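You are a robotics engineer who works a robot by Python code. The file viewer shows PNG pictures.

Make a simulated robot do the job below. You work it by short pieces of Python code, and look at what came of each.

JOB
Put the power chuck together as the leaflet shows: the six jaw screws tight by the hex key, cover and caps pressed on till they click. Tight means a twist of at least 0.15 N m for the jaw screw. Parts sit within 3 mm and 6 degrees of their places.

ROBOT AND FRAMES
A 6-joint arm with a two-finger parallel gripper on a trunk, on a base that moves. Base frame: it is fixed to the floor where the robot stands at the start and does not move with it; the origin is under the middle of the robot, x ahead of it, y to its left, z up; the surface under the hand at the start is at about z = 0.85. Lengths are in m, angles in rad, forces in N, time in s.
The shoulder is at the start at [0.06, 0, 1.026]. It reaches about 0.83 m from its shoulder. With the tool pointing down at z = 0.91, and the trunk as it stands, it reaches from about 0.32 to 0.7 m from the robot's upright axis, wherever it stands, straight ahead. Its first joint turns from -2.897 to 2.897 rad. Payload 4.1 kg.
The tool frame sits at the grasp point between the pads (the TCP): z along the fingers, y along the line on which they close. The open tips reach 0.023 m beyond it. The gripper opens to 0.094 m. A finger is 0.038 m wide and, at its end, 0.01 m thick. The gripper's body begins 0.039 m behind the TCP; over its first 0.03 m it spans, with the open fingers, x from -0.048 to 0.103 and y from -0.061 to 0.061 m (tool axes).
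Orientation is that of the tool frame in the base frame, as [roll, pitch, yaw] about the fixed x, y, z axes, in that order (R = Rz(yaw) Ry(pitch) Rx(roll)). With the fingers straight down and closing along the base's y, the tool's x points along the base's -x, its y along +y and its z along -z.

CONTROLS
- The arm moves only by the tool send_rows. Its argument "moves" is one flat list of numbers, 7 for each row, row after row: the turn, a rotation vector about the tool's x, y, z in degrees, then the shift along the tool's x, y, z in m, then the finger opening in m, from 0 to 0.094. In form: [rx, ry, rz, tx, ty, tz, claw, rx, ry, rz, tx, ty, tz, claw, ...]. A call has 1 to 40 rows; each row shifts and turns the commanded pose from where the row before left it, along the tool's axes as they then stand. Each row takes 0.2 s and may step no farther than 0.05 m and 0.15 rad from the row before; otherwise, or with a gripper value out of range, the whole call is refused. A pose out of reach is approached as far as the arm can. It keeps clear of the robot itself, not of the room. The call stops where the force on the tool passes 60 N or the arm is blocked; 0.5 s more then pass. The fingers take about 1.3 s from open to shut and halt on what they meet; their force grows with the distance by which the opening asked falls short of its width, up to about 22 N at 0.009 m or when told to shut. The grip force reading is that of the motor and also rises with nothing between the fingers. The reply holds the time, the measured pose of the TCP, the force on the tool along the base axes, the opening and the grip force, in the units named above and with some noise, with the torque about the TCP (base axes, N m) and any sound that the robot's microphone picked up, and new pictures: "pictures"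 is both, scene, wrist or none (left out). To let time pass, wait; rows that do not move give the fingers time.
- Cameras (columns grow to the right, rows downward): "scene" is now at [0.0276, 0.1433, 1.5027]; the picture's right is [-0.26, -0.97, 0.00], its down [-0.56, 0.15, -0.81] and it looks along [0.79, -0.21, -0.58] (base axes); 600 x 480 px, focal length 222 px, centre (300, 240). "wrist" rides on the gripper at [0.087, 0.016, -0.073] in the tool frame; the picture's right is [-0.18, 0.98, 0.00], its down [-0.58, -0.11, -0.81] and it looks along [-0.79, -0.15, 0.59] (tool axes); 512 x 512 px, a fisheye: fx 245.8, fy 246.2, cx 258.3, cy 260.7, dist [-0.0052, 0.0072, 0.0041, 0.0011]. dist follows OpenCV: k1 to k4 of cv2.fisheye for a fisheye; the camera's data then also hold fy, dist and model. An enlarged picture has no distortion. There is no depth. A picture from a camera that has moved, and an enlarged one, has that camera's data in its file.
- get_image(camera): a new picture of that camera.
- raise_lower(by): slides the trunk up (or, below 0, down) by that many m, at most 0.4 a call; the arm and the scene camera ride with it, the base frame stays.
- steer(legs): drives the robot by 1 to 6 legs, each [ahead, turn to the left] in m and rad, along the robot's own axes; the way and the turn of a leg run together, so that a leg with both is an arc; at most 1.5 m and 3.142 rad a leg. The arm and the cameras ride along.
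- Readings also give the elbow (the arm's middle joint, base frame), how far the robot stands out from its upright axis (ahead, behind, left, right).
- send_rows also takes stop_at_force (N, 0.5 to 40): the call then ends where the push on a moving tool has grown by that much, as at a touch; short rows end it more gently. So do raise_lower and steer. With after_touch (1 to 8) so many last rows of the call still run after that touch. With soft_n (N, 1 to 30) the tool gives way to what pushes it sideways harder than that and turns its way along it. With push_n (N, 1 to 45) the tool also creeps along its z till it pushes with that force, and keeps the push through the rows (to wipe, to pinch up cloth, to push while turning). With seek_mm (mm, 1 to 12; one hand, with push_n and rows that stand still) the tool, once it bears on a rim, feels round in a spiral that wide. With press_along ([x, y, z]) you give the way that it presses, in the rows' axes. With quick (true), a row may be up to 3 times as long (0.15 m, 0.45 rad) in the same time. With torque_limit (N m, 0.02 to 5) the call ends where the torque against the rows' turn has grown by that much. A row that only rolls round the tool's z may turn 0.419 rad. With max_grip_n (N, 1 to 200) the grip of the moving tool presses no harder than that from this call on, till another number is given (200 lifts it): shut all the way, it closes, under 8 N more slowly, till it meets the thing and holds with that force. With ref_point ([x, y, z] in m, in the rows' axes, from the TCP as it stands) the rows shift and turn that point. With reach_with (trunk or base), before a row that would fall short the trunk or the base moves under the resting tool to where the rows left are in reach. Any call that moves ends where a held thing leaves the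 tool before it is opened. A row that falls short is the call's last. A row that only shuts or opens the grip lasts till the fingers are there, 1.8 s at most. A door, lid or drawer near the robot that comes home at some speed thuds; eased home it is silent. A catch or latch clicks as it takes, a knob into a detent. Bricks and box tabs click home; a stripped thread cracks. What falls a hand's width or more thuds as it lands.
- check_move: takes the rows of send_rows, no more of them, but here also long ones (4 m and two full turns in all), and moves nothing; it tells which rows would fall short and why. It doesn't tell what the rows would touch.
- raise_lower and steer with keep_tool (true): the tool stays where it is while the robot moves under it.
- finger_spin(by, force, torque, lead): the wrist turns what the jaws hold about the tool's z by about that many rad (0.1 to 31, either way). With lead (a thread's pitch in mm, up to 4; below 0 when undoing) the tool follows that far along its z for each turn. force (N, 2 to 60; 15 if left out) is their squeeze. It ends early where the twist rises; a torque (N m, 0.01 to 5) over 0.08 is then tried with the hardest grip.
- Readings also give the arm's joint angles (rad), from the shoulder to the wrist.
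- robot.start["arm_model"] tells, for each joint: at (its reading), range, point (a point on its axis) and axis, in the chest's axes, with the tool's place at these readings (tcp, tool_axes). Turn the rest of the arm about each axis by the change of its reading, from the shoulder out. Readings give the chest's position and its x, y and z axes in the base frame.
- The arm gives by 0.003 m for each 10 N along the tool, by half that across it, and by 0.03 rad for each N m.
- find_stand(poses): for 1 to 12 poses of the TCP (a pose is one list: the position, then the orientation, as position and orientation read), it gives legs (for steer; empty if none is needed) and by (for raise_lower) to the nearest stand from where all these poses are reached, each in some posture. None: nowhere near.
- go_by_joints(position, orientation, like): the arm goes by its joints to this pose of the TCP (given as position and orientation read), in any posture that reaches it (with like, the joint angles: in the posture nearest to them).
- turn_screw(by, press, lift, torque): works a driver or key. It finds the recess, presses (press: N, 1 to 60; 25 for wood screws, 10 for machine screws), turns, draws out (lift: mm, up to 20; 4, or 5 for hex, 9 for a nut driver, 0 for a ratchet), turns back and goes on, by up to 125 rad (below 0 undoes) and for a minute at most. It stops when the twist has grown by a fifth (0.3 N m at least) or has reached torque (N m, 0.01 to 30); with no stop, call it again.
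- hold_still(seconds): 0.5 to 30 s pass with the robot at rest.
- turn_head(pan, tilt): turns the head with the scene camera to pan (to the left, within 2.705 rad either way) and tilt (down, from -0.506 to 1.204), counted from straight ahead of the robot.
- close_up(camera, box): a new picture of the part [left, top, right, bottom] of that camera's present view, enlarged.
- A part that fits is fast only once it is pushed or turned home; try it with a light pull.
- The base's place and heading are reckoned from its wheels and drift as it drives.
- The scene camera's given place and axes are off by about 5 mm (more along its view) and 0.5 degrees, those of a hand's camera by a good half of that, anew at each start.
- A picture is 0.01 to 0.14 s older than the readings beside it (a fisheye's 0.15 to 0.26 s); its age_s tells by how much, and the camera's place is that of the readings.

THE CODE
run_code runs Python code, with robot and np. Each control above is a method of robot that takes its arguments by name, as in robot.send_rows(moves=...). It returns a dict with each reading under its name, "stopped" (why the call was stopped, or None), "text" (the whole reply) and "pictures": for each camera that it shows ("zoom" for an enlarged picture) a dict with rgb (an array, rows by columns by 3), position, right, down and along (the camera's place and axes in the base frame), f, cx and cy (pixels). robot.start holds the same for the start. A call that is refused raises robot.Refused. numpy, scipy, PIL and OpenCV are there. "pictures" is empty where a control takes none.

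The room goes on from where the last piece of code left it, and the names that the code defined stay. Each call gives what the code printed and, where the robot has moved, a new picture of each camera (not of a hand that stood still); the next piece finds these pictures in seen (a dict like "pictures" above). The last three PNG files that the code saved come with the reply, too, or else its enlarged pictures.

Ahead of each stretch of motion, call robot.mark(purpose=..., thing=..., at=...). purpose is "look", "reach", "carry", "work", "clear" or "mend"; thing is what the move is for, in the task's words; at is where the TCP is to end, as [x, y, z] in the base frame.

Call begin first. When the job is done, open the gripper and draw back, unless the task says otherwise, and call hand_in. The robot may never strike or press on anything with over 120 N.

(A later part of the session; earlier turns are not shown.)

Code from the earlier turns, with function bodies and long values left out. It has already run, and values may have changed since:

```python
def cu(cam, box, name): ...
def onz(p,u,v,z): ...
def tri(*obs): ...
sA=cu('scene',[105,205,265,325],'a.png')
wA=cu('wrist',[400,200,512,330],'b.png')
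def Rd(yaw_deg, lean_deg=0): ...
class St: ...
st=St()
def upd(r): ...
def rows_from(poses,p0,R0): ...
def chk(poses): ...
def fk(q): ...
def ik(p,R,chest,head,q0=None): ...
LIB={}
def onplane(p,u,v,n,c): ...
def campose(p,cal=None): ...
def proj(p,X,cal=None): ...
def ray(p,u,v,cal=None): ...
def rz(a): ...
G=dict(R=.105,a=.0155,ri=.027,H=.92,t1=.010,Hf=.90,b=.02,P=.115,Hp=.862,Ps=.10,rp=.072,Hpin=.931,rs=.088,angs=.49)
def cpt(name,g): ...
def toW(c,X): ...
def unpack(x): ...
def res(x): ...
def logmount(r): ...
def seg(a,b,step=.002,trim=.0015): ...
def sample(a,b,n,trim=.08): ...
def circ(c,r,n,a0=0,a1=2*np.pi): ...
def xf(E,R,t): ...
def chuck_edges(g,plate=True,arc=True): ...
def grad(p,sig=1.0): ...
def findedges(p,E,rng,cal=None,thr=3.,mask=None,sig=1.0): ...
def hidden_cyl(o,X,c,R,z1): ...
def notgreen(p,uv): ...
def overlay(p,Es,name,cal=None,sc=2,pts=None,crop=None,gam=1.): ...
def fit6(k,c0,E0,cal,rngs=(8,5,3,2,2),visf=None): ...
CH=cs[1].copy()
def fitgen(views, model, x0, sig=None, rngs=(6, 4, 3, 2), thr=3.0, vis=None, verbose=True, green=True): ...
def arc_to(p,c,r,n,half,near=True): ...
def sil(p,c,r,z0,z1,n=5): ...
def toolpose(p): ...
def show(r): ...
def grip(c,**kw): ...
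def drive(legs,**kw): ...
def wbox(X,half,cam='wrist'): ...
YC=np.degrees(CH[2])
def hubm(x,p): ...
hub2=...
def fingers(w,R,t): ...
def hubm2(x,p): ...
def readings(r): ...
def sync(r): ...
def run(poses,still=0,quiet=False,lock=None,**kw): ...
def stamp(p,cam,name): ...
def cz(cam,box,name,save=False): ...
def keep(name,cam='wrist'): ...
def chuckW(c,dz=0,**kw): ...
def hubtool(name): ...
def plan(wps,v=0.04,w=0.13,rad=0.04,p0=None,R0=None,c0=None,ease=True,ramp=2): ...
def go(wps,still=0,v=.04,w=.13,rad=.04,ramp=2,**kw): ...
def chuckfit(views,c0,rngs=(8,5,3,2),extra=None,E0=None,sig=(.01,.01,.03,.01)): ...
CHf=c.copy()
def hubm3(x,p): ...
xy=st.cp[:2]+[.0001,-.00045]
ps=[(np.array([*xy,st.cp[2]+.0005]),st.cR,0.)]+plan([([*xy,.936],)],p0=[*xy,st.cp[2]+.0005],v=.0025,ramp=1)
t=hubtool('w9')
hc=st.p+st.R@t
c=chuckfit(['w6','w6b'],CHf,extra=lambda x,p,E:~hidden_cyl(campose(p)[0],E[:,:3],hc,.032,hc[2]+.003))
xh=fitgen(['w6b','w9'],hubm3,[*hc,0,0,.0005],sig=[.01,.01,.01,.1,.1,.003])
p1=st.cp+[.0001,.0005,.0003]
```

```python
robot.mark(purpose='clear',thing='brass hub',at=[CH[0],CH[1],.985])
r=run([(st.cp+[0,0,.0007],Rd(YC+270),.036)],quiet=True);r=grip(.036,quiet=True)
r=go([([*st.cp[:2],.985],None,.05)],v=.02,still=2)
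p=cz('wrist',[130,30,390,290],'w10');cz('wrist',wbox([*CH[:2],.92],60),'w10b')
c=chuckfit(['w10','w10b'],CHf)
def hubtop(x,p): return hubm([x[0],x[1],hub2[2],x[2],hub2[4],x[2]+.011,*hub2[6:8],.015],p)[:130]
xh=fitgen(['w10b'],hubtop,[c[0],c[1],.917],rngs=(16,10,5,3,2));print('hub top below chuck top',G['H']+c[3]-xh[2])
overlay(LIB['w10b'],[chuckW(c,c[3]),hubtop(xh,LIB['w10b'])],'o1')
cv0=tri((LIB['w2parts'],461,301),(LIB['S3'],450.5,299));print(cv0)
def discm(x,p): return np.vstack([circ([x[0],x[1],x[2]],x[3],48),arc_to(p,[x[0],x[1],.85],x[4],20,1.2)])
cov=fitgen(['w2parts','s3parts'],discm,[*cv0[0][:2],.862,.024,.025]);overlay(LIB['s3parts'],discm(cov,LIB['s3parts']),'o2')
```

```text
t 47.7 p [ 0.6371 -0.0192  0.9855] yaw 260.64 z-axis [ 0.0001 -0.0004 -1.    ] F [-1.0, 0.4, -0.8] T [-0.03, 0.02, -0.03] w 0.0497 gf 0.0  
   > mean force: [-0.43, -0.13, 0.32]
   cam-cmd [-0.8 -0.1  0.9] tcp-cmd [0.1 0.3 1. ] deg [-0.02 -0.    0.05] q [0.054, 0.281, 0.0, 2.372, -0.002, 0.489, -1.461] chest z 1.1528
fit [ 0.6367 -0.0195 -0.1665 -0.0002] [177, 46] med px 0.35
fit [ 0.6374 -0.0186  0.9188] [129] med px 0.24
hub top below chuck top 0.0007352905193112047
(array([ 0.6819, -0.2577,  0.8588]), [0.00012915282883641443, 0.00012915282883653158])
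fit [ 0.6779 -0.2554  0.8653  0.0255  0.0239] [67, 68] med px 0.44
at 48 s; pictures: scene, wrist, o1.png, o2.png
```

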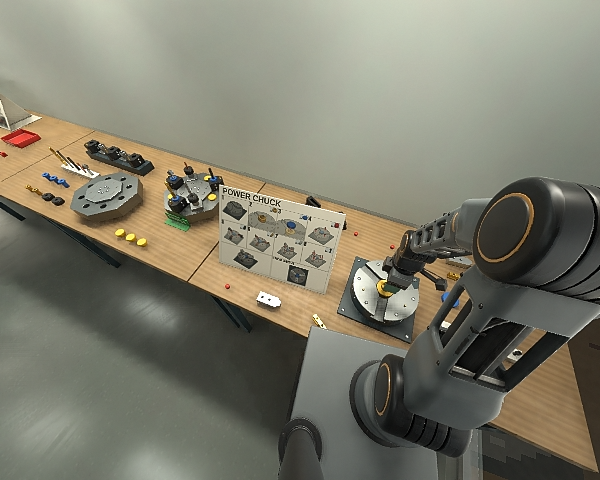

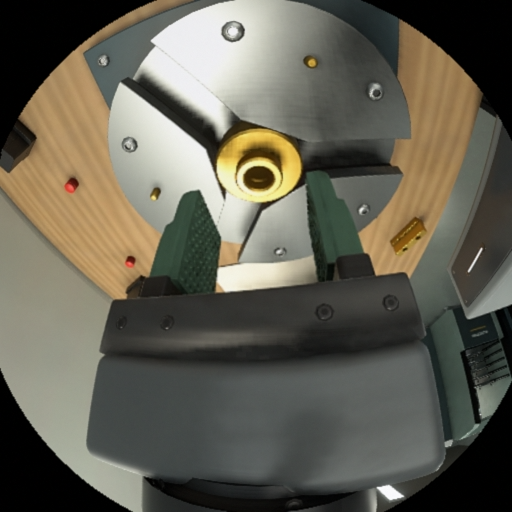

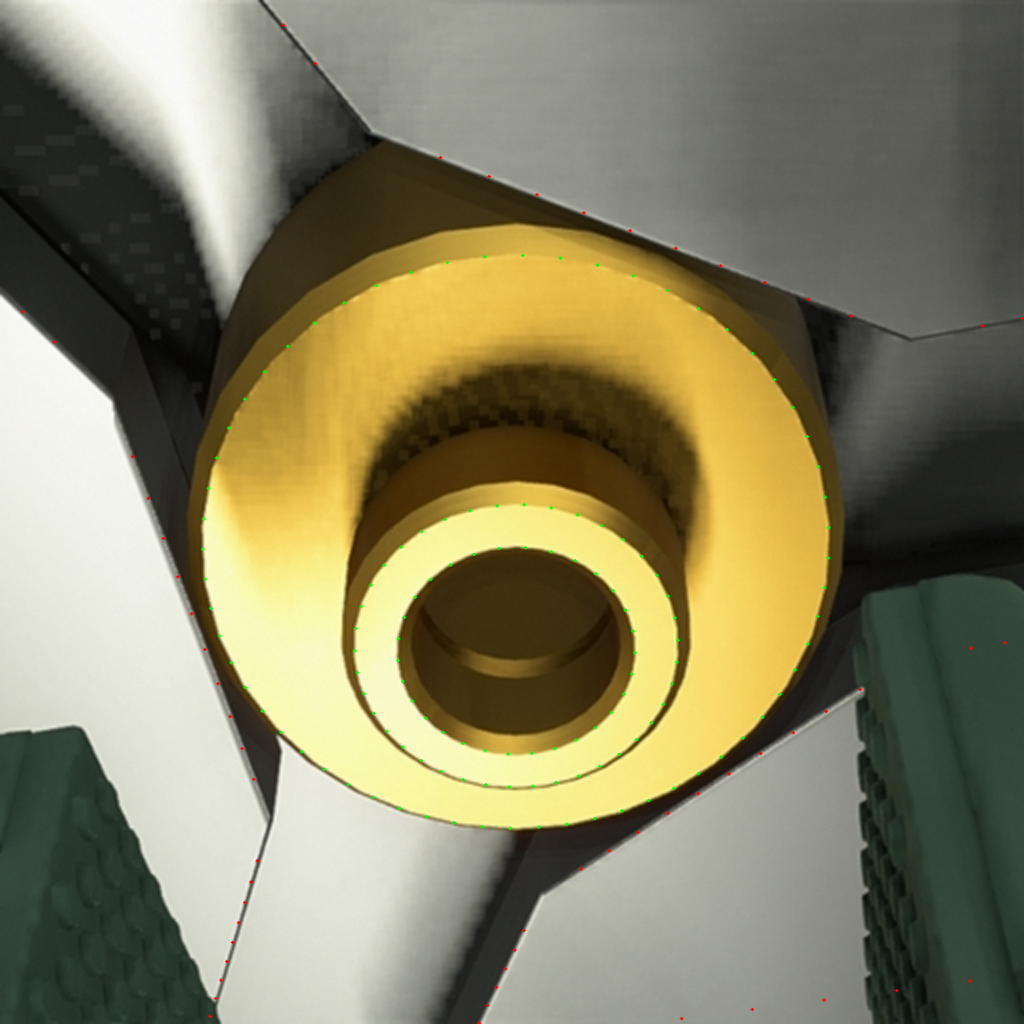

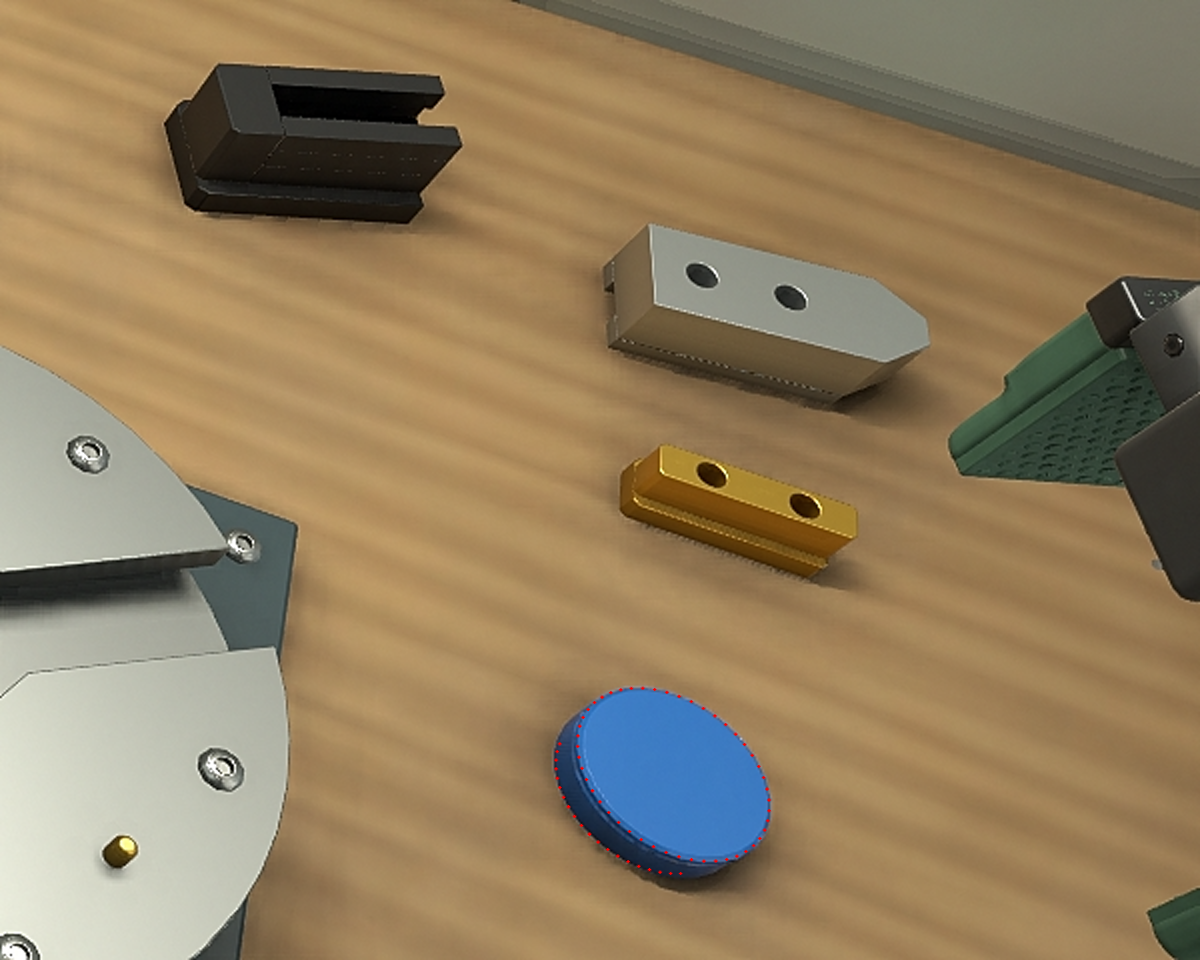

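```python
HUB=xh.copy();CHf=c.copy()
robot.mark(purpose='reach',thing='blue cover',at=[cov[0],cov[1],.876])
r=go([([.665,-.19,.985],None,.068),([cov[0],cov[1],.915],Rd(YC+270),.068)],still=2)
p=cz('wrist',wbox([cov[0],cov[1],.86],55),'w11')
cv=fitgen(['w11'],discm,cov,rngs=(20,10,5,3,2),sig=[.01,.01,.002,.003,.003]);overlay(p,discm(cv,p),'o1')
```

```text
t 50.2 p [ 0.6775 -0.2556  0.9152] yaw 260.70 z-axis [ 0.0029 -0.001  -1.    ] F [0.0, 0.5, 0.5] T [0.02, -0.03, -0.02] w 0.0679 gf 0.1  
   > mean force: [-0.12, 0.02, 0.02]
   cam-cmd [-1.8 -0.5  0.5] tcp-cmd [-0.1 -0.2  0.3] deg [-0.06 -0.17  0.11] q [0.627, 0.716, 0.0, 1.899, -0.002, 0.525, -2.035] chest z 1.1528
fit [ 0.6781 -0.2546  0.8644  0.0248  0.0261] [67] med px 0.29
at 50 s; pictures: scene, wrist, o1.png
```

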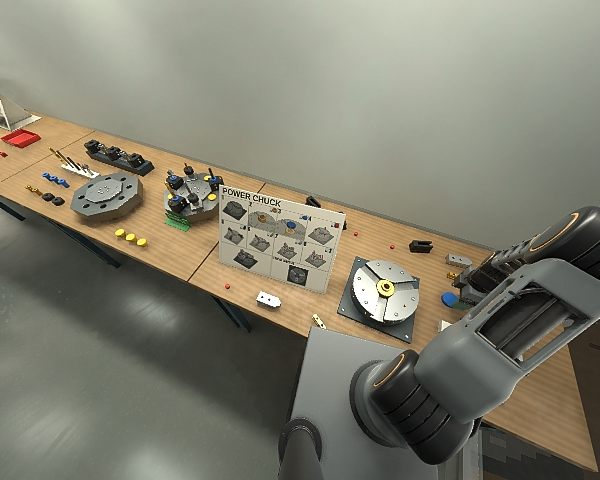

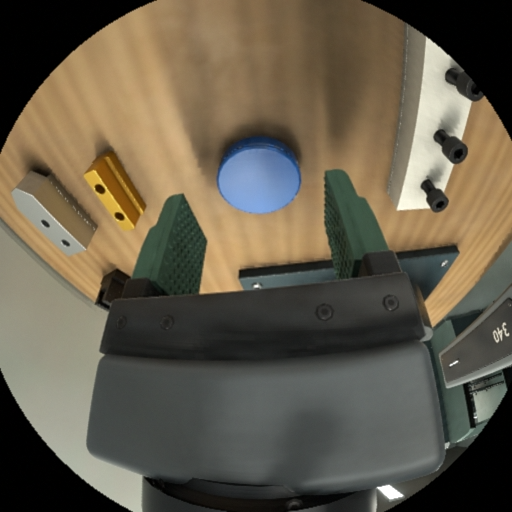

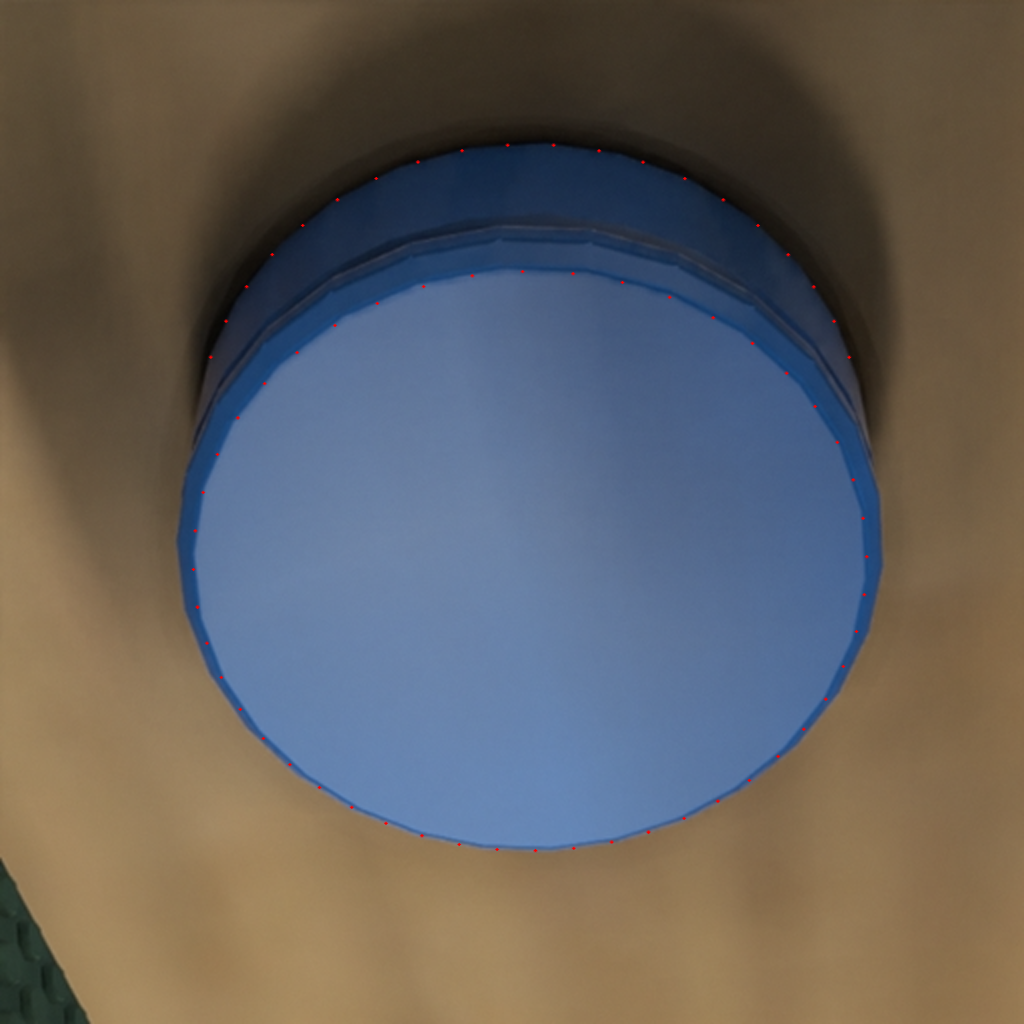

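```python
cz('wrist',[70,140,160,240],'w11tn');cz('wrist',[5,160,110,265],'w11tj');cz('wrist',[385,105,490,225],'w11scr');keep('W11')
r=go([([cv[0],cv[1],.877],Rd(YC+270),.064)],v=.015,quiet=True)
r=grip(0.,quiet=True);r=grip(0.)
robot.mark(purpose='carry',thing='blue cover',at=[HUB[0],HUB[1],.952])
r=go([([*st.cp[:2],.90],),([.668,-.19,.975],),([HUB[0]+.002,HUB[1]-.02,.975],),([HUB[0],HUB[1],.968],)],v=.03,rad=.03,ramp=3,still=2)
p=cz('wrist',[130,30,390,290],'w12');p=cz('wrist',wbox(st.p+[0,0,-.02],75),'w12b')
def covm(x,p): return np.vstack([circ([x[0],x[1],x[2]],cv[3],48),arc_to(p,[x[0],x[1],x[2]-(cv[2]-.85)],cv[4],30,1.1)])
xc=fitgen(['w12b'],covm,[*st.p[:2],st.p[2]-.877+cv[2]],rngs=(14,8,4,2))
c=chuckfit(['w12','w12b'],CHf,extra=lambda x,p,E:~hidden_cyl(campose(p)[0],E[:,:3],xc,.03,xc[2]+.001))
def hubrim(x,p): return np.vstack([arc_to(p,[x[0],x[1],x[2]],hub2[2],40,1.2),arc_to(p,[x[0],x[1],x[2]-.0016],hub2[7],40,1.2)])
hp_=np.r_[c[:2]+HUB[:2]-CHf[:2],HUB[2]+c[3]-CHf[3]];print('hub pred',hp_)
xh=fitgen(['w12b'],hubrim,hp_,rngs=(6,4,2),sig=[.002,.002,.0002])
overlay(p,[chuckW(c,c[3]),covm(xc,p),hubrim(xh,p)],'o1')
```

```text
t 53.3 p [ 0.678  -0.2547  0.8772] yaw 260.69 z-axis [ 0.0027 -0.0024 -1.    ] F [-0.4, -0.1, 1.5] T [0.02, 0.01, -0.01] w 0.051 gf 21.9  
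   > mean force: [0.27, -0.05, 0.05]
   cam-cmd [-0.2 -0.2 -0.3] tcp-cmd [0.2 0.1 0.9] deg [-0.1  -0.11  0.07] q [0.625, 0.813, 0.0, 1.873, -0.002, 0.456, -2.032] chest z 1.1528
t 56.4 p [ 0.6373 -0.0189  0.9677] yaw 260.66 z-axis [-0.0014  0.0021 -1.    ] F [1.0, -0.3, -0.6] T [-0.01, 0.0, -0.01] w 0.051 gf 22.2  
   > mean force: [0.03, -0.11, -0.34]
   cam-cmd [-0.8 -1.2 -1.3] tcp-cmd [ 0.4 -0.4 -0.4] deg [0.16 0.12 0.04] q [0.058, 0.34, 0.0, 2.37, 0.005, 0.435, -1.47] chest z 1.1528
fit [ 0.6372 -0.0191  0.9545] [67] med px 0.25
fit [ 0.6356 -0.0193 -0.1652  0.0002] [120, 23] med px 0.27
hub pred [ 0.6363 -0.0184  0.9192]
fit [ 0.6365 -0.0185  0.9192] [68] med px 0.24
at 56 s; pictures: scene, wrist, o1.png
```

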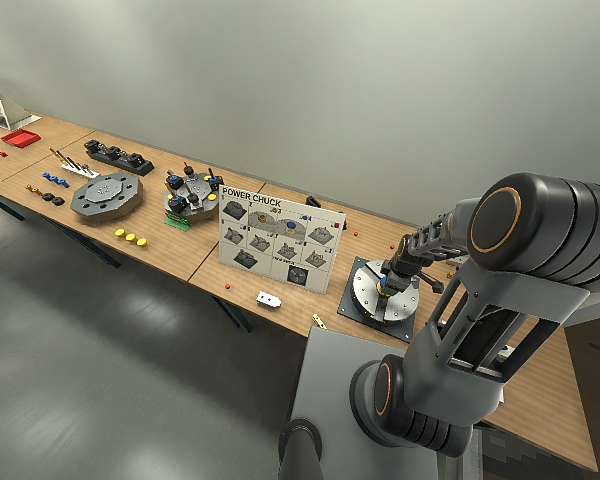

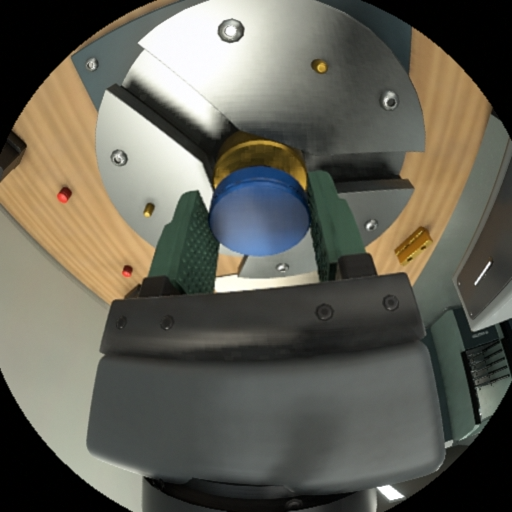

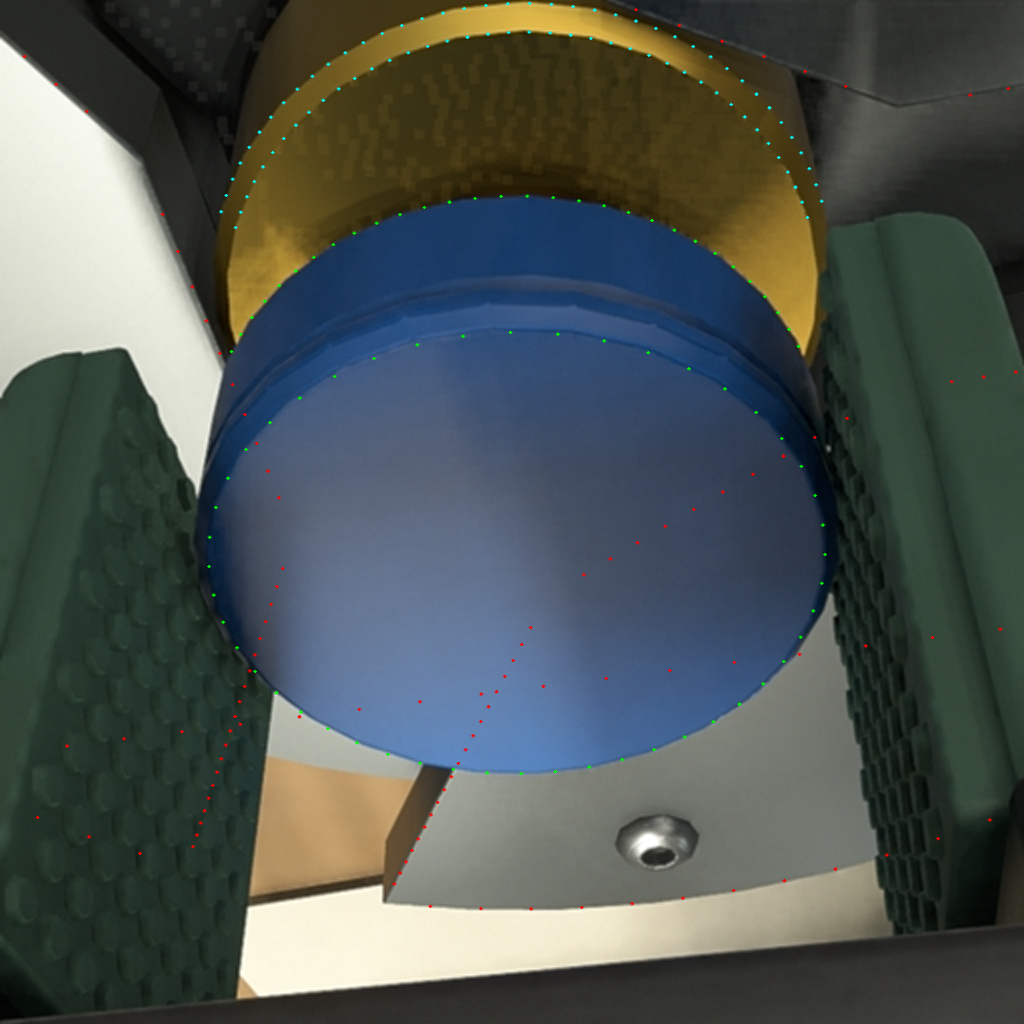

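```python
xy=st.cp[:2]+xh[:2]-xc[:2]
robot.mark(purpose='work',thing='blue cover',at=[*xy,.947])
r=go([([*xy,.963],Rd(YC+270)),([*xy,.9595],)],v=.004,ramp=1,quiet=True)
r=run([(st.cp,st.cR,0.)]*3,push_n=14,seek_mm=2)
p=cz('wrist',wbox(st.p+[0,0,-.02],75),'w12b')
xc=fitgen(['w12b'],covm,[*st.p[:2],st.p[2]-.877+cv[2]],rngs=(30,14,8,4,2));overlay(p,[covm(xc,p)],'o1')
```

```text
t 60.1 p [ 0.637  -0.0185  0.9464] yaw 260.59 z-axis [-0.0012  0.0025 -1.    ] F [-3.0, -0.3, -0.5] T [0.01, -0.02, -0.02] w 0.051 gf 21.7 STOP: stopped in row 3: it sank and bears again, or is held from two sides; the commanded pose is now the measured one
   > mean force: [-0.62, -0.04, 3.22]
   > the tool went since the first touch: [-0.0004, 0.0001, -0.002]
   > heard: snap
   cam-cmd [ -0.1  -0.5 -13.1] tcp-cmd [  0.9   0.1 -13.1] deg [0.14 0.07 0.  ] q [0.054, 0.408, 0.0, 2.367, 0.005, 0.37, -1.466] chest z 1.1528
fit [ 0.637  -0.0186  0.9343] [69] med px 0.24
at 60 s; pictures: scene, wrist, o1.png
```

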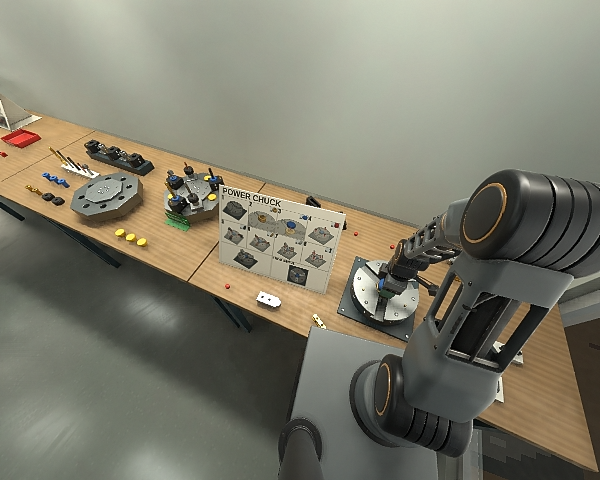

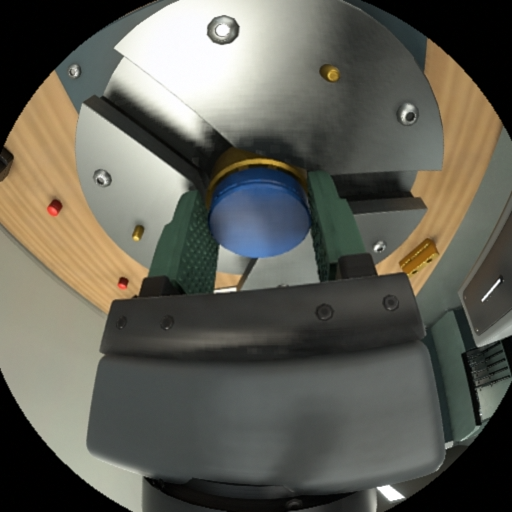

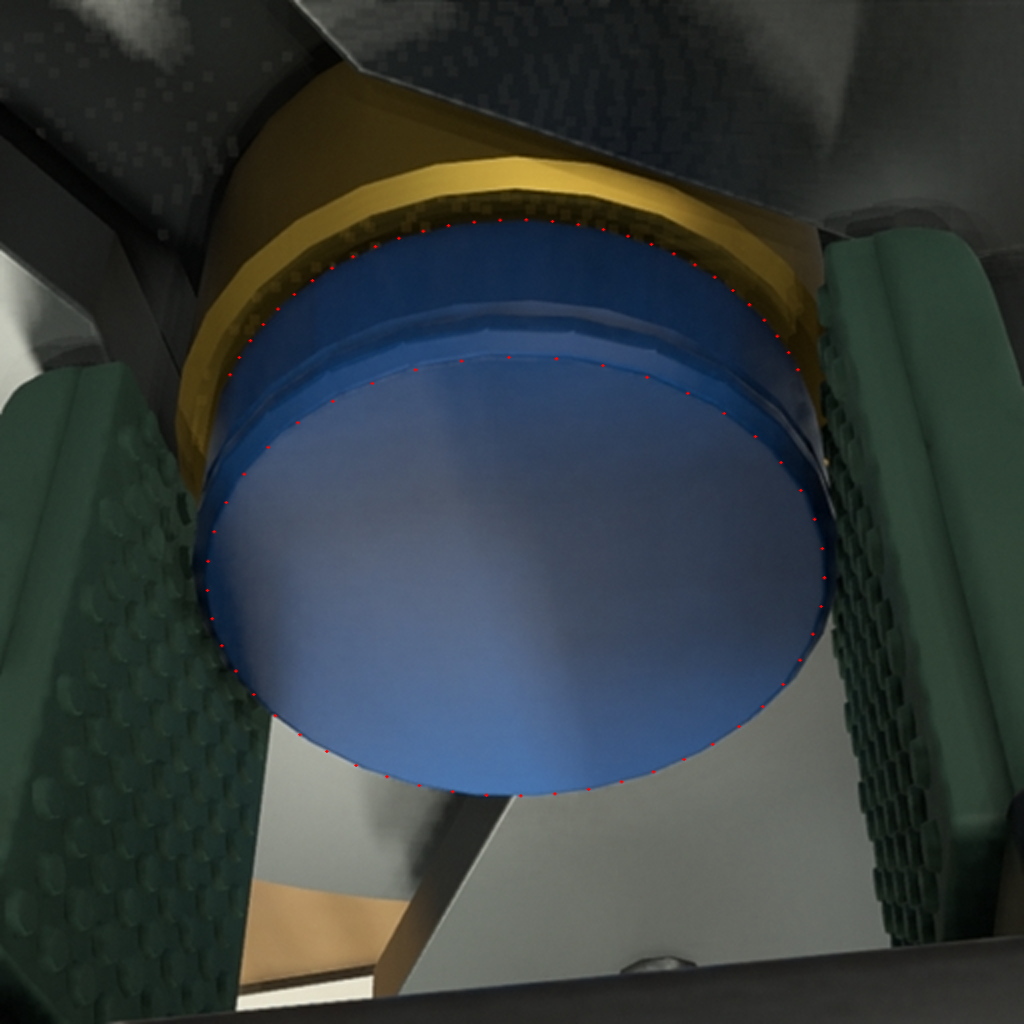

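```python
def capm(x,p): return np.vstack([arc_to(p,[x[0],x[1],x[2]],x[3],14,1.3,False),arc_to(p,[x[0],x[1],x[2]-x[4]],x[3],14,1.3),sil(p,x[:2],x[3],x[2]-x[4],x[2],5)])
c2=fitgen(['w2hub','s3hub'],capm,[.857,-.0595,.862,.0075,.012])
c1=fitgen(['s3hub'],capm,[*onz(LIB['s3hub'],97,200,.862)[:2],*c2[2:]],sig=[.01,.01,1e-4,1e-4,1e-4])
robot.mark(purpose='clear',thing='blue cover',at=[st.cp[0],st.cp[1],.975])
r=grip(.062,quiet=True)
ps=plan([([*st.cp[:2],.975],None,.062),([.78,-.045,.975],None,.04),([c2[0],c2[1],.912],Rd(YC+270),.03)],rad=.02)
r=run(ps[:3],quiet=True) if False else None
robot.mark(purpose='reach',thing='red cap',at=[c2[0],c2[1],.876])
r=run(ps,still=2)
p=cz('wrist',wbox([c2[0],c2[1],.857],43),'w13')
xc=fitgen(['w13'],capm,c2,rngs=(24,12,6,3),sig=[.01,.01,.0005,.003,.003]);overlay(p,capm(xc,p),'o1')
```

```text
fit [ 0.8561 -0.0602  0.862   0.0074  0.0111] [38, 38] med px 0.21
fit [0.8859 0.0891 0.862  0.0074 0.0111] [38] med px 0.02
t 64.0 p [ 0.8575 -0.0605  0.9127] yaw 260.78 z-axis [ 0.0009 -0.0016 -1.    ] F [-0.2, 0.0, -0.1] T [-0.02, 0.01, 0.0] w 0.0303 gf 0.1  
   > mean force: [0.21, -0.2, -0.19]
   cam-cmd [ 2.2 -0.5  0.7] tcp-cmd [ 2.9 -0.5  1.7] deg [-0.09 -0.05  0.19] q [0.11, 0.948, 0.0, 1.422, -0.002, 0.773, -1.517] chest z 1.153
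fit [ 0.8541 -0.0606  0.862   0.0074  0.011 ] [37] med px 0.07
at 64 s; pictures: scene, wrist, o1.png
```

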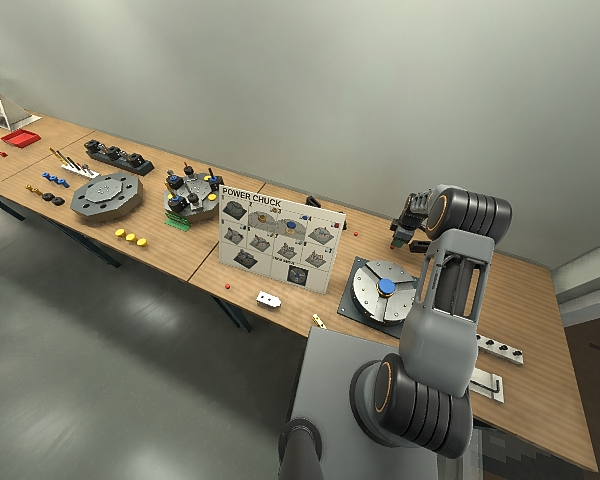

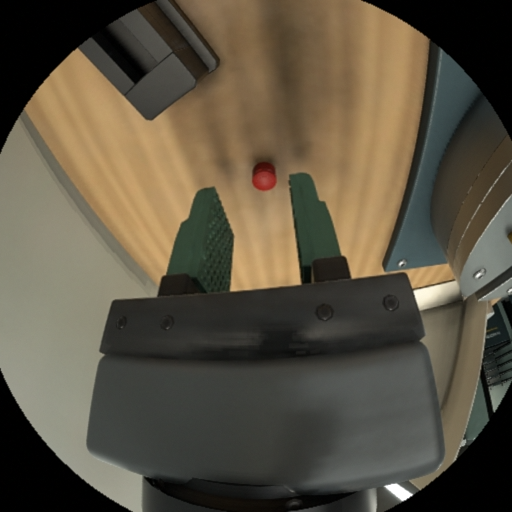

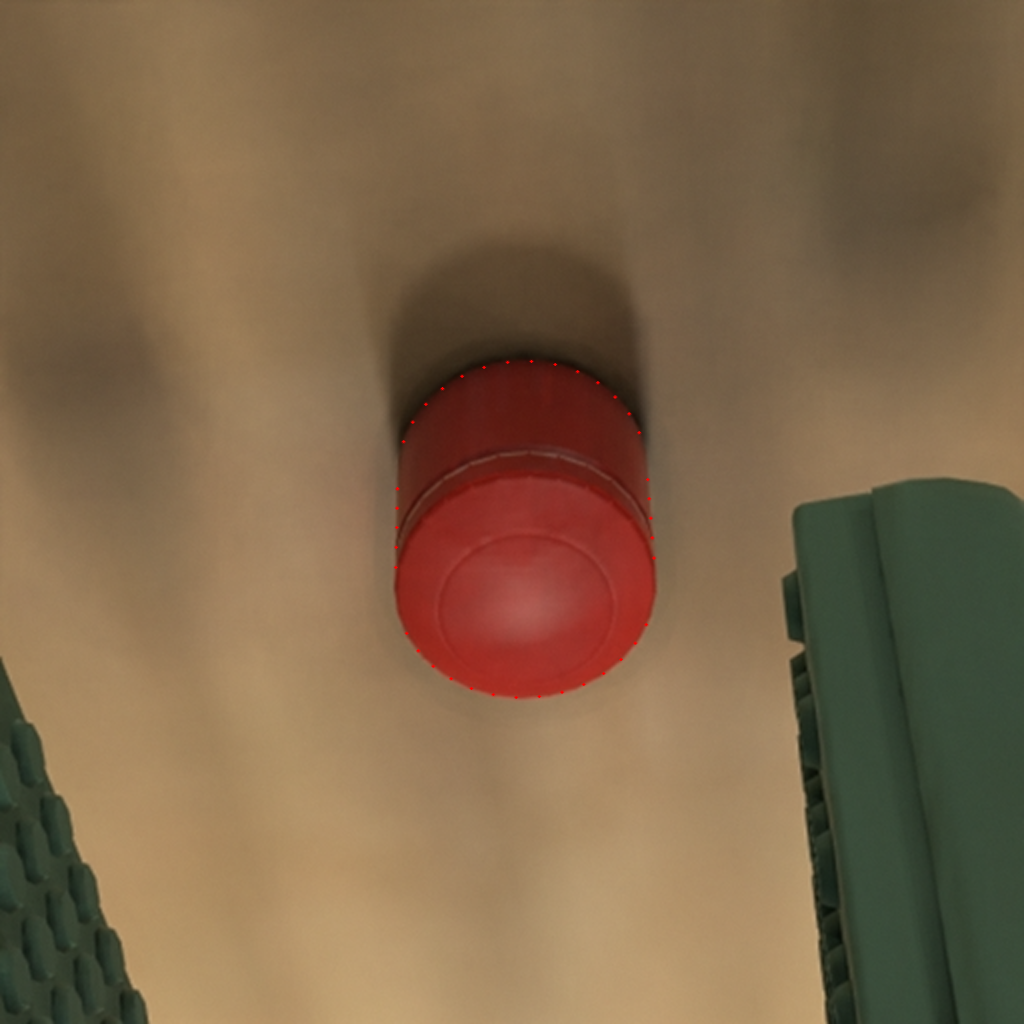

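```python
def pinm(x,p): # x,y,ztop,r
    return np.vstack([sil(p,x[:2],x[3],x[4]+.001,x[2]-.002,6),arc_to(p,[x[0],x[1],x[4]],x[3],12,1.2),arc_to(p,[x[0],x[1],x[2]-.0008],x[3]-.0002,10,1.0,False)])
def pinpos(c,a): return toW(c,rz(np.radians(a))@[G['rp'],0,0])[0][:2]
for a in (0,120,-120):
    x_=fitgen(['w2chuck','s3chuck','s2chuck','s1chuck'][:2],pinm,[*pinpos(CH,a),.928,.003,G['H']],sig=[.003,.003,.003,.001,.0002],rngs=(4,3,2));print(a,rz(-CH[2])@np.r_[x_[:2]-CH[:2],0])
CAP=xc.copy()
def pickcap(xc,yaw):
    r=go([([xc[0],xc[1],.8755],Rd(yaw),.028)],v=.015,quiet=True)
    r=grip(0.,quiet=True);r=grip(0.)
pickcap(xc,YC+270)
pp=pinpos(CHf,-120)
robot.mark(purpose='carry',thing='red cap',at=[*pp,.946])
r=go([([*st.cp[:2],.90],),([.78,-.066,.975],),([pp[0]+.02,pp[1],.975],),([*pp,.966],)],v=.035,rad=.03,ramp=2,still=2)
def cappin(pp):
    p=cz('wrist',wbox(st.p+[0,0,-.03],43),'w14')
    xc=fitgen(['w14'],capm,[*st.p[:2],st.p[2]-.8755+.862,CAP[3],CAP[4]],rngs=(24,12,6,3),sig=[.01,.01,.001,.00005,.0003])
    cz('wrist',[110,20,400,290],'w14a');c=chuckfit(['w14a'],CHf);pp2=toW(c,rz(-CHf[2])@np.r_[pp-CHf[:2],0])[0][:2]
    xp=fitgen(['w14'],pinm,[*pp2,.928+c[3],.003,G['H']+c[3]],sig=[.003,.003,.003,.001,.0001],rngs=(14,8,4,3))
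    overlay(p,[capm(xc,p),pinm(xp,p)],'o1',gam=.7);print('pin-cap',(xp[:2]-xc[:2])*1e3,'pin vs chuck',(xp[:2]-pp2)*1e3);return xc,xp,c
xc,xp,c=cappin(pp)
```

```text
fit [ 0.712  -0.0328  0.9287  0.0031  0.9201] [34, 34] med px 0.19
0 [ 0.0765 -0.0001  0.    ]
fit [0.6102 0.0507 0.9286 0.0032 0.9206] [34, 34] med px 0.24
120 [-0.0377  0.0657  0.    ]
fit [ 0.5888 -0.0792  0.9283  0.0031  0.9205] [34, 34] med px 0.24
-120 [-0.0375 -0.066   0.    ]
t 66.7 p [ 0.8538 -0.0601  0.8755] yaw 260.73 z-axis [-0.0017 -0.0002 -1.    ] F [1.1, -0.1, 0.4] T [0.01, 0.02, 0.0] w 0.0142 gf 22.1  
   > mean force: [0.3, -0.21, -0.32]
   cam-cmd [-1.4  0.3 -0.3] tcp-cmd [0.7 1.4 0.1] deg [-0.01  0.07  0.1 ] q [0.11, 1.021, 0.0, 1.415, -0.002, 0.709, -1.517] chest z 1.153
t 69.6 p [ 0.5872 -0.0779  0.9661] yaw 260.66 z-axis [-0.0001 -0.0014 -1.    ] F [0.4, 0.7, -0.3] T [-0.01, -0.01, -0.01] w 0.0142 gf 21.7  
   > mean force: [0.0, -0.02, -0.12]
   cam-cmd [-2.5  1.7  0.3] tcp-cmd [-0.6  1.6  0. ] deg [-0.08 -0.03  0.03] q [0.281, 0.265, 0.0, 2.51, -0.005, 0.368, -1.684] chest z 1.153
fit [ 0.587  -0.0778  0.953   0.0074  0.0111] [20] med px 0.02
fit [ 0.6364 -0.0196 -0.1614 -0.0002] [137] med px 0.31
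fit [ 0.5885 -0.0789  0.9278  0.0032  0.9195] [33] med px 0.34
pin-cap [ 1.4597 -1.0881] pin vs chuck [0.6044 0.0944]
at 70 s; pictures: scene, wrist, o1.png
```

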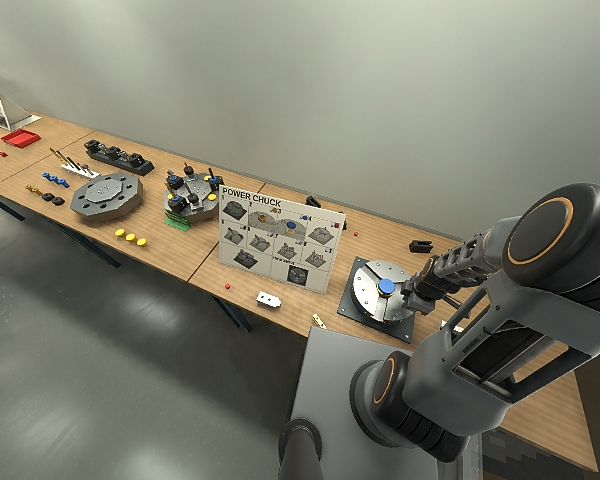

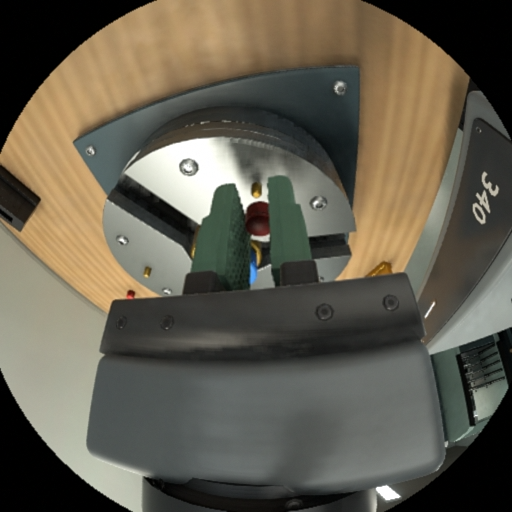

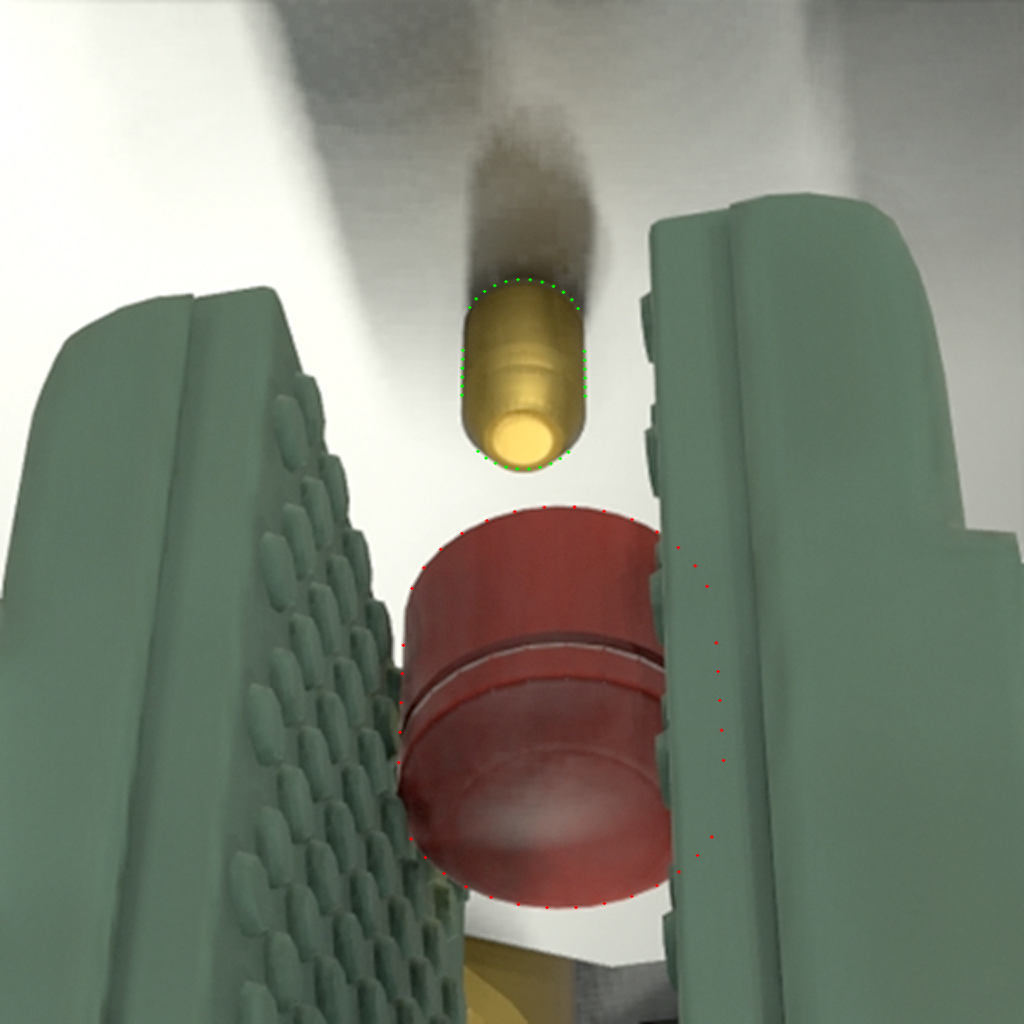

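```python
def presscap(xc,xp):
    xy=st.cp[:2]+xp[:2]-xc[:2]
    robot.mark(purpose='work',thing='red cap',at=[*xy,.945])
    r=go([([*xy,.959],),([*xy,.9535],)],v=.004,ramp=1,quiet=True)
    r=run([(st.cp,st.cR,0.)]*3,push_n=12,seek_mm=2)
    p=cz('wrist',wbox(st.p+[0,0,-.02],43),'w14')
    xc=fitgen(['w14'],capm,[*st.p[:2],st.p[2]-.8755+.862,CAP[3],CAP[4]],rngs=(24,12,6,3),sig=[.01,.01,.001,.00005,.0003]);overlay(p,[capm(xc,p)],'o1',gam=.7)
    return r
r=presscap(xc,xp)
```

```text
t 73.8 p [ 0.5883 -0.0791  0.9457] yaw 260.69 z-axis [-0.0036  0.0069 -1.    ] F [0.5, -0.6, 0.8] T [0.01, -0.01, 0.04] w 0.0142 gf 21.4 STOP: stopped in row 3: it sank and bears again, or is held from two sides; the commanded pose is now the measured one
   > mean force: [-1.16, 1.0, 5.68]
   > the tool went since the first touch: [-0.0002, 0.0001, -0.0011]
   > heard: snap
   cam-cmd [-0.7 -0.1 -8.2] tcp-cmd [ 0.  -0.3 -7.4] deg [0.42 0.18 0.05] q [0.291, 0.349, 0.0, 2.496, 0.019, 0.304, -1.716] chest z 1.1528
fit [ 0.5879 -0.0792  0.9331  0.0074  0.0111] [23] med px 0.22
at 74 s; pictures: scene, wrist, o1.png
```

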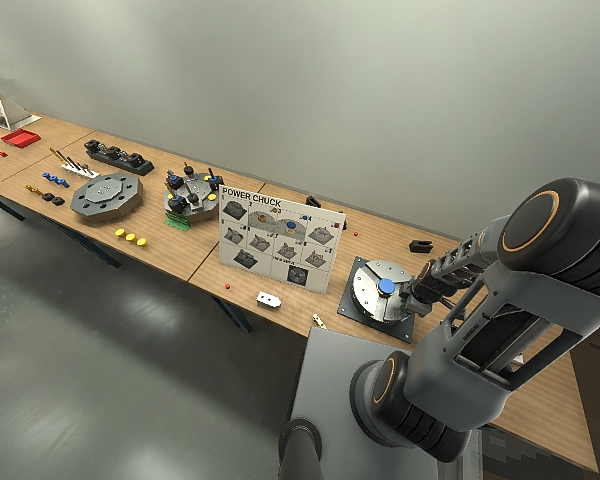

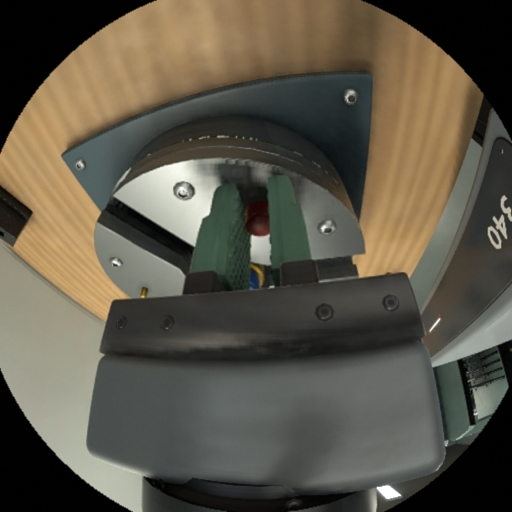

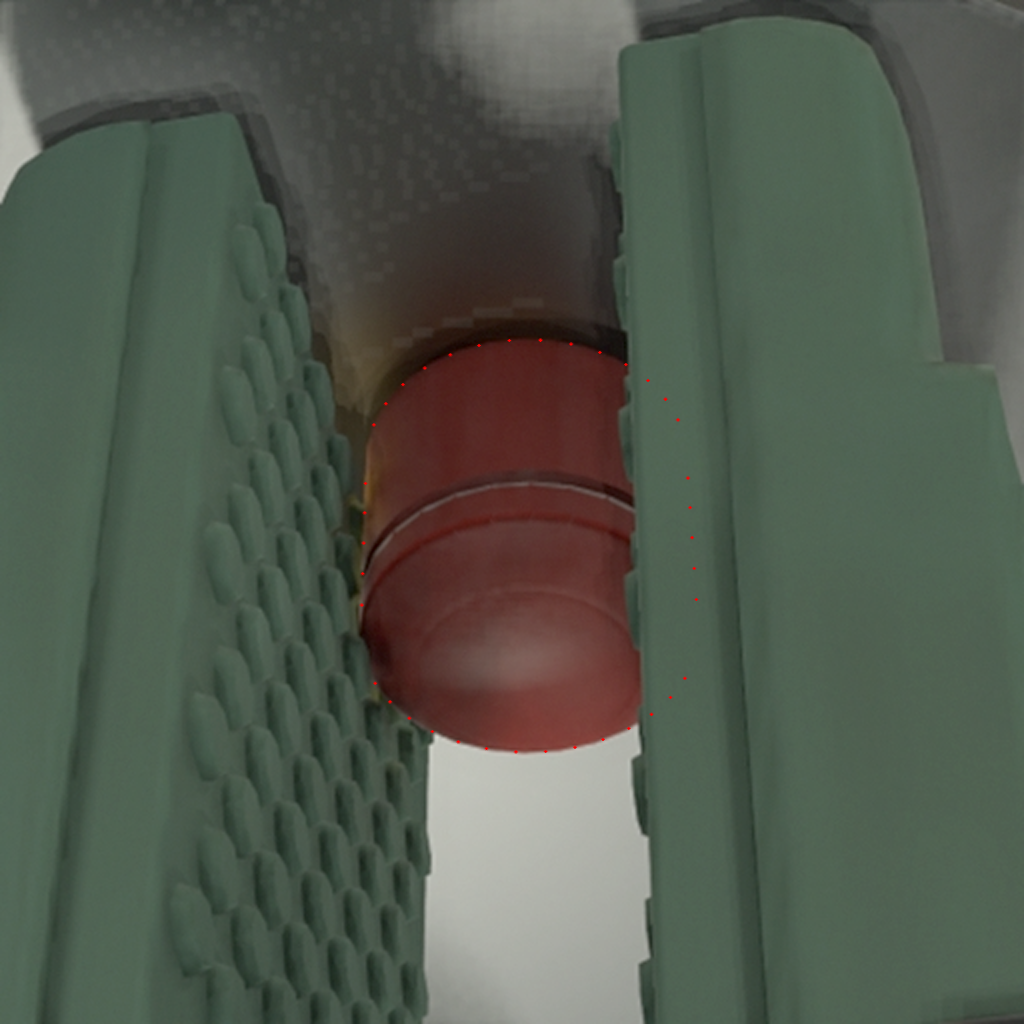

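```python
import inspect
st.cR=st.R.copy()
_run0=run
def run(poses,still=0,quiet=False,lock=None,**kw):
    r=_run0(poses,still=still,quiet=quiet,lock=lock,**kw)
    if r['stopped'] and 'now the measured one' in r['stopped']: st.cR=st.R.copy()
    return r
p=cz('scene',[205,175,365,305],'s6leaf',True)
sA_=dict(sA,cam='scene');wA_=dict(wA,cam='wrist')
pl=LIB['leaf']
print('TR',tri((pl,383,139),(sA_,519,53),(wA_,329,502)),'BR',tri((pl,301,457),(sA_,554,361),(wA_,251,127)))
print('stand',onz(LIB['w2all'],88,405,.85),onz(LIB['w2all'],115,455,.85))
```

```text
TR (array([0.7359, 0.1583, 1.1169]), [0.001571489950728029, 0.0008467412802709314, 0.0015727605338340673]) BR (array([0.589 , 0.1685, 0.8557]), [0.00387579264384847, 0.0006751833764887193, 0.003389587990505834])
stand [0.7833 0.1568 0.85  ] [0.7791 0.2443 0.85  ]
at 74 s; pictures: s6leaf.png
```

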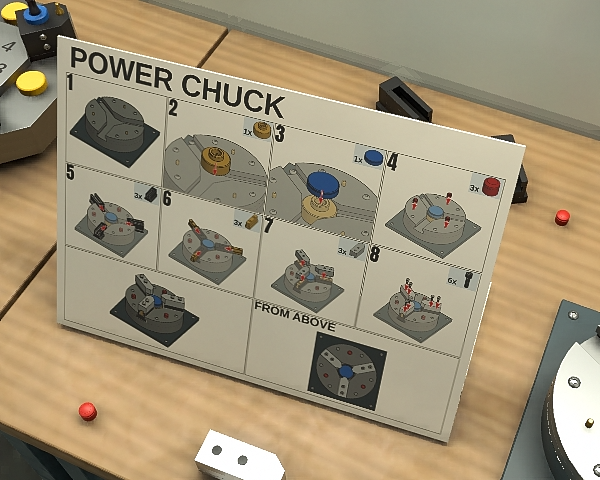

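```python
p=LIB['s6leaf']
LF=dict(TR=onz(p,524,146,1.116),TL=onz(p,57,36,1.116),BR=onz(p,447,441,.853),BL=onz(p,56,324,.853));print(LF)
def leafpts():
    a,b=np.meshgrid(np.linspace(0,1,30),np.linspace(0,1,22));a=a.ravel()[:,None];b=b.ravel()[:,None]
    P=(1-b)*((1-a)*LF['BR']+a*LF['BL'])+b*((1-a)*LF['TR']+a*LF['TL'])
    back=np.array([.192,-.0135,0]);e=(LF['BL']-LF['BR'])
    a2=.2+.6*a;S=(1-b)*(LF['BR']+a2*e+back)+b*(.25*LF['BR']+.75*LF['TR']+a2*e)
    return np.vstack([P,S])
def dseg(P,a,b):
    d=b-a;t=np.clip((P-a)@d/(d@d),0,1);return np.linalg.norm(P-a-t[:,None]*d,axis=1).min()
def clear(p,R,chest=None,head=None,q0=None,w=.094):
    chest=st.r['chest position'] if chest is None else chest;head=st.r['robot x, y, heading'][2] if head is None else head
    q,e,J=ik(p,R,chest,head,q0);P=leafpts();L=(P-p)@R
    def box(lo,hi): return np.linalg.norm(np.maximum(0,np.maximum(np.array(lo)-L,L-np.array(hi))),axis=1).min()
    d=dict(upper=dseg(P,J[1],J[3])-.065,elbow=dseg(P,J[3],J[4])-.065,fore=dseg(P,J[4],J[5])-.047,wrist=dseg(P,J[5],J[6])-.052,hand=min(box([-.048,-.061,-.11],[.05,.061,-.039]),box([0,-.01,-.095],[.105,.04,-.045])),fing=box([-.021,-w/2-.013,-.04],[.021,w/2+.013,.023]))
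    k=min(d,key=d.get);return round(d[k],3),k,round(e,4),q
def pathclear(ps,**kw):
    o=[clear(p,R,w=c,**kw) for p,R,c in ps[::2]+[ps[-1]]];b=min(o,key=lambda t:t[0]);print('min clearance',b[:2],'ik err',max(t[2] for t in o),'end q',np.round(o[-1][3],2))
for nm,p_,yaw in (('cap1',[.886,.089,.8755],260),('cap1hi',[.886,.089,.92],260),('backpin',[.712,-.033,.946],260),('leftpin',[.610,.051,.946],260),('bj2',[.94,.17,.885],180),('Lstart',[.636+.15*np.cos(.883),-.02+.15*np.sin(.883),.945],50.6),('Lstart',[.636+.15*np.cos(.883),-.02+.15*np.sin(.883),.945],230.6),('cap3',[.53,.515,.8755],180),('cap3',[.53,.515,.8755],260)):
    print(nm,yaw,clear(np.array(p_),Rd(yaw),w=.04))
c3=onz(p,88,408,.862);print(c3)
ps=plan([([*st.cp[:2],.975],Rd(YC+270),.03),([.80,.02,.975],None,.03),([c1[0],c1[1],.912],None,.03)],rad=.02);pathclear(ps)
```

```text
{'TR': array([0.7395, 0.1583, 1.116 ]), 'TL': array([0.7662, 0.5757, 1.116 ]), 'BR': array([0.5925, 0.1677, 0.853 ]), 'BL': array([0.617, 0.587, 0.853])}
cap1 260 (np.float64(0.055), 'fore', np.float64(0.0), array([-0.1635,  1.1193,  0.    ,  1.2044,  0.    ,  0.8178, -1.2357]))
cap1hi 260 (np.float64(0.069), 'fore', np.float64(0.0), array([-0.1635,  1.022 ,  0.    ,  1.2432,  0.    ,  0.8763, -1.2358]))
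backpin 260 (np.float64(0.138), 'hand', np.float64(0.0), array([ 0.0781,  0.5463,  0.    ,  2.0924, -0.    ,  0.5028, -1.4773]))
leftpin 260 (np.float64(0.072), 'hand', np.float64(0.0), array([-0.1863,  0.3706,  0.    ,  2.4459, -0.0001,  0.325 , -1.2128]))
bj2 180 (np.float64(-0.007), 'elbow', np.float64(0.0), array([-0.2756,  1.423 ,  0.    ,  0.5574,  0.0001,  1.1611,  0.2726]))
Lstart 50.6 (np.float64(0.001), 'hand', np.float64(0.0), array([-0.2393,  0.6065,  0.    ,  1.9774, -0.    ,  0.5577,  2.4948]))
Lstart 230.6 (np.float64(0.001), 'hand', np.float64(0.0), array([-0.2392,  0.6065,  0.    ,  1.9773, -0.    ,  0.5577, -0.6468]))
cap3 180 (np.float64(0.058), 'hand', np.float64(0.0), array([-1.198 ,  1.0845,  0.    ,  1.2777,  0.    ,  0.7793,  1.195 ]))
cap3 260 (np.float64(0.045), 'hand', np.float64(0.0), array([-1.198 ,  1.0845,  0.    ,  1.2777,  0.    ,  0.7793, -0.2013]))
[0.5354 0.5102 0.862 ]
min clearance (np.float64(0.066), 'fore') ik err 0.0 end q [-0.16  1.04  0.    1.24  0.    0.86 -1.25]
at 74 s; pictures: none, as the robot has not moved
```

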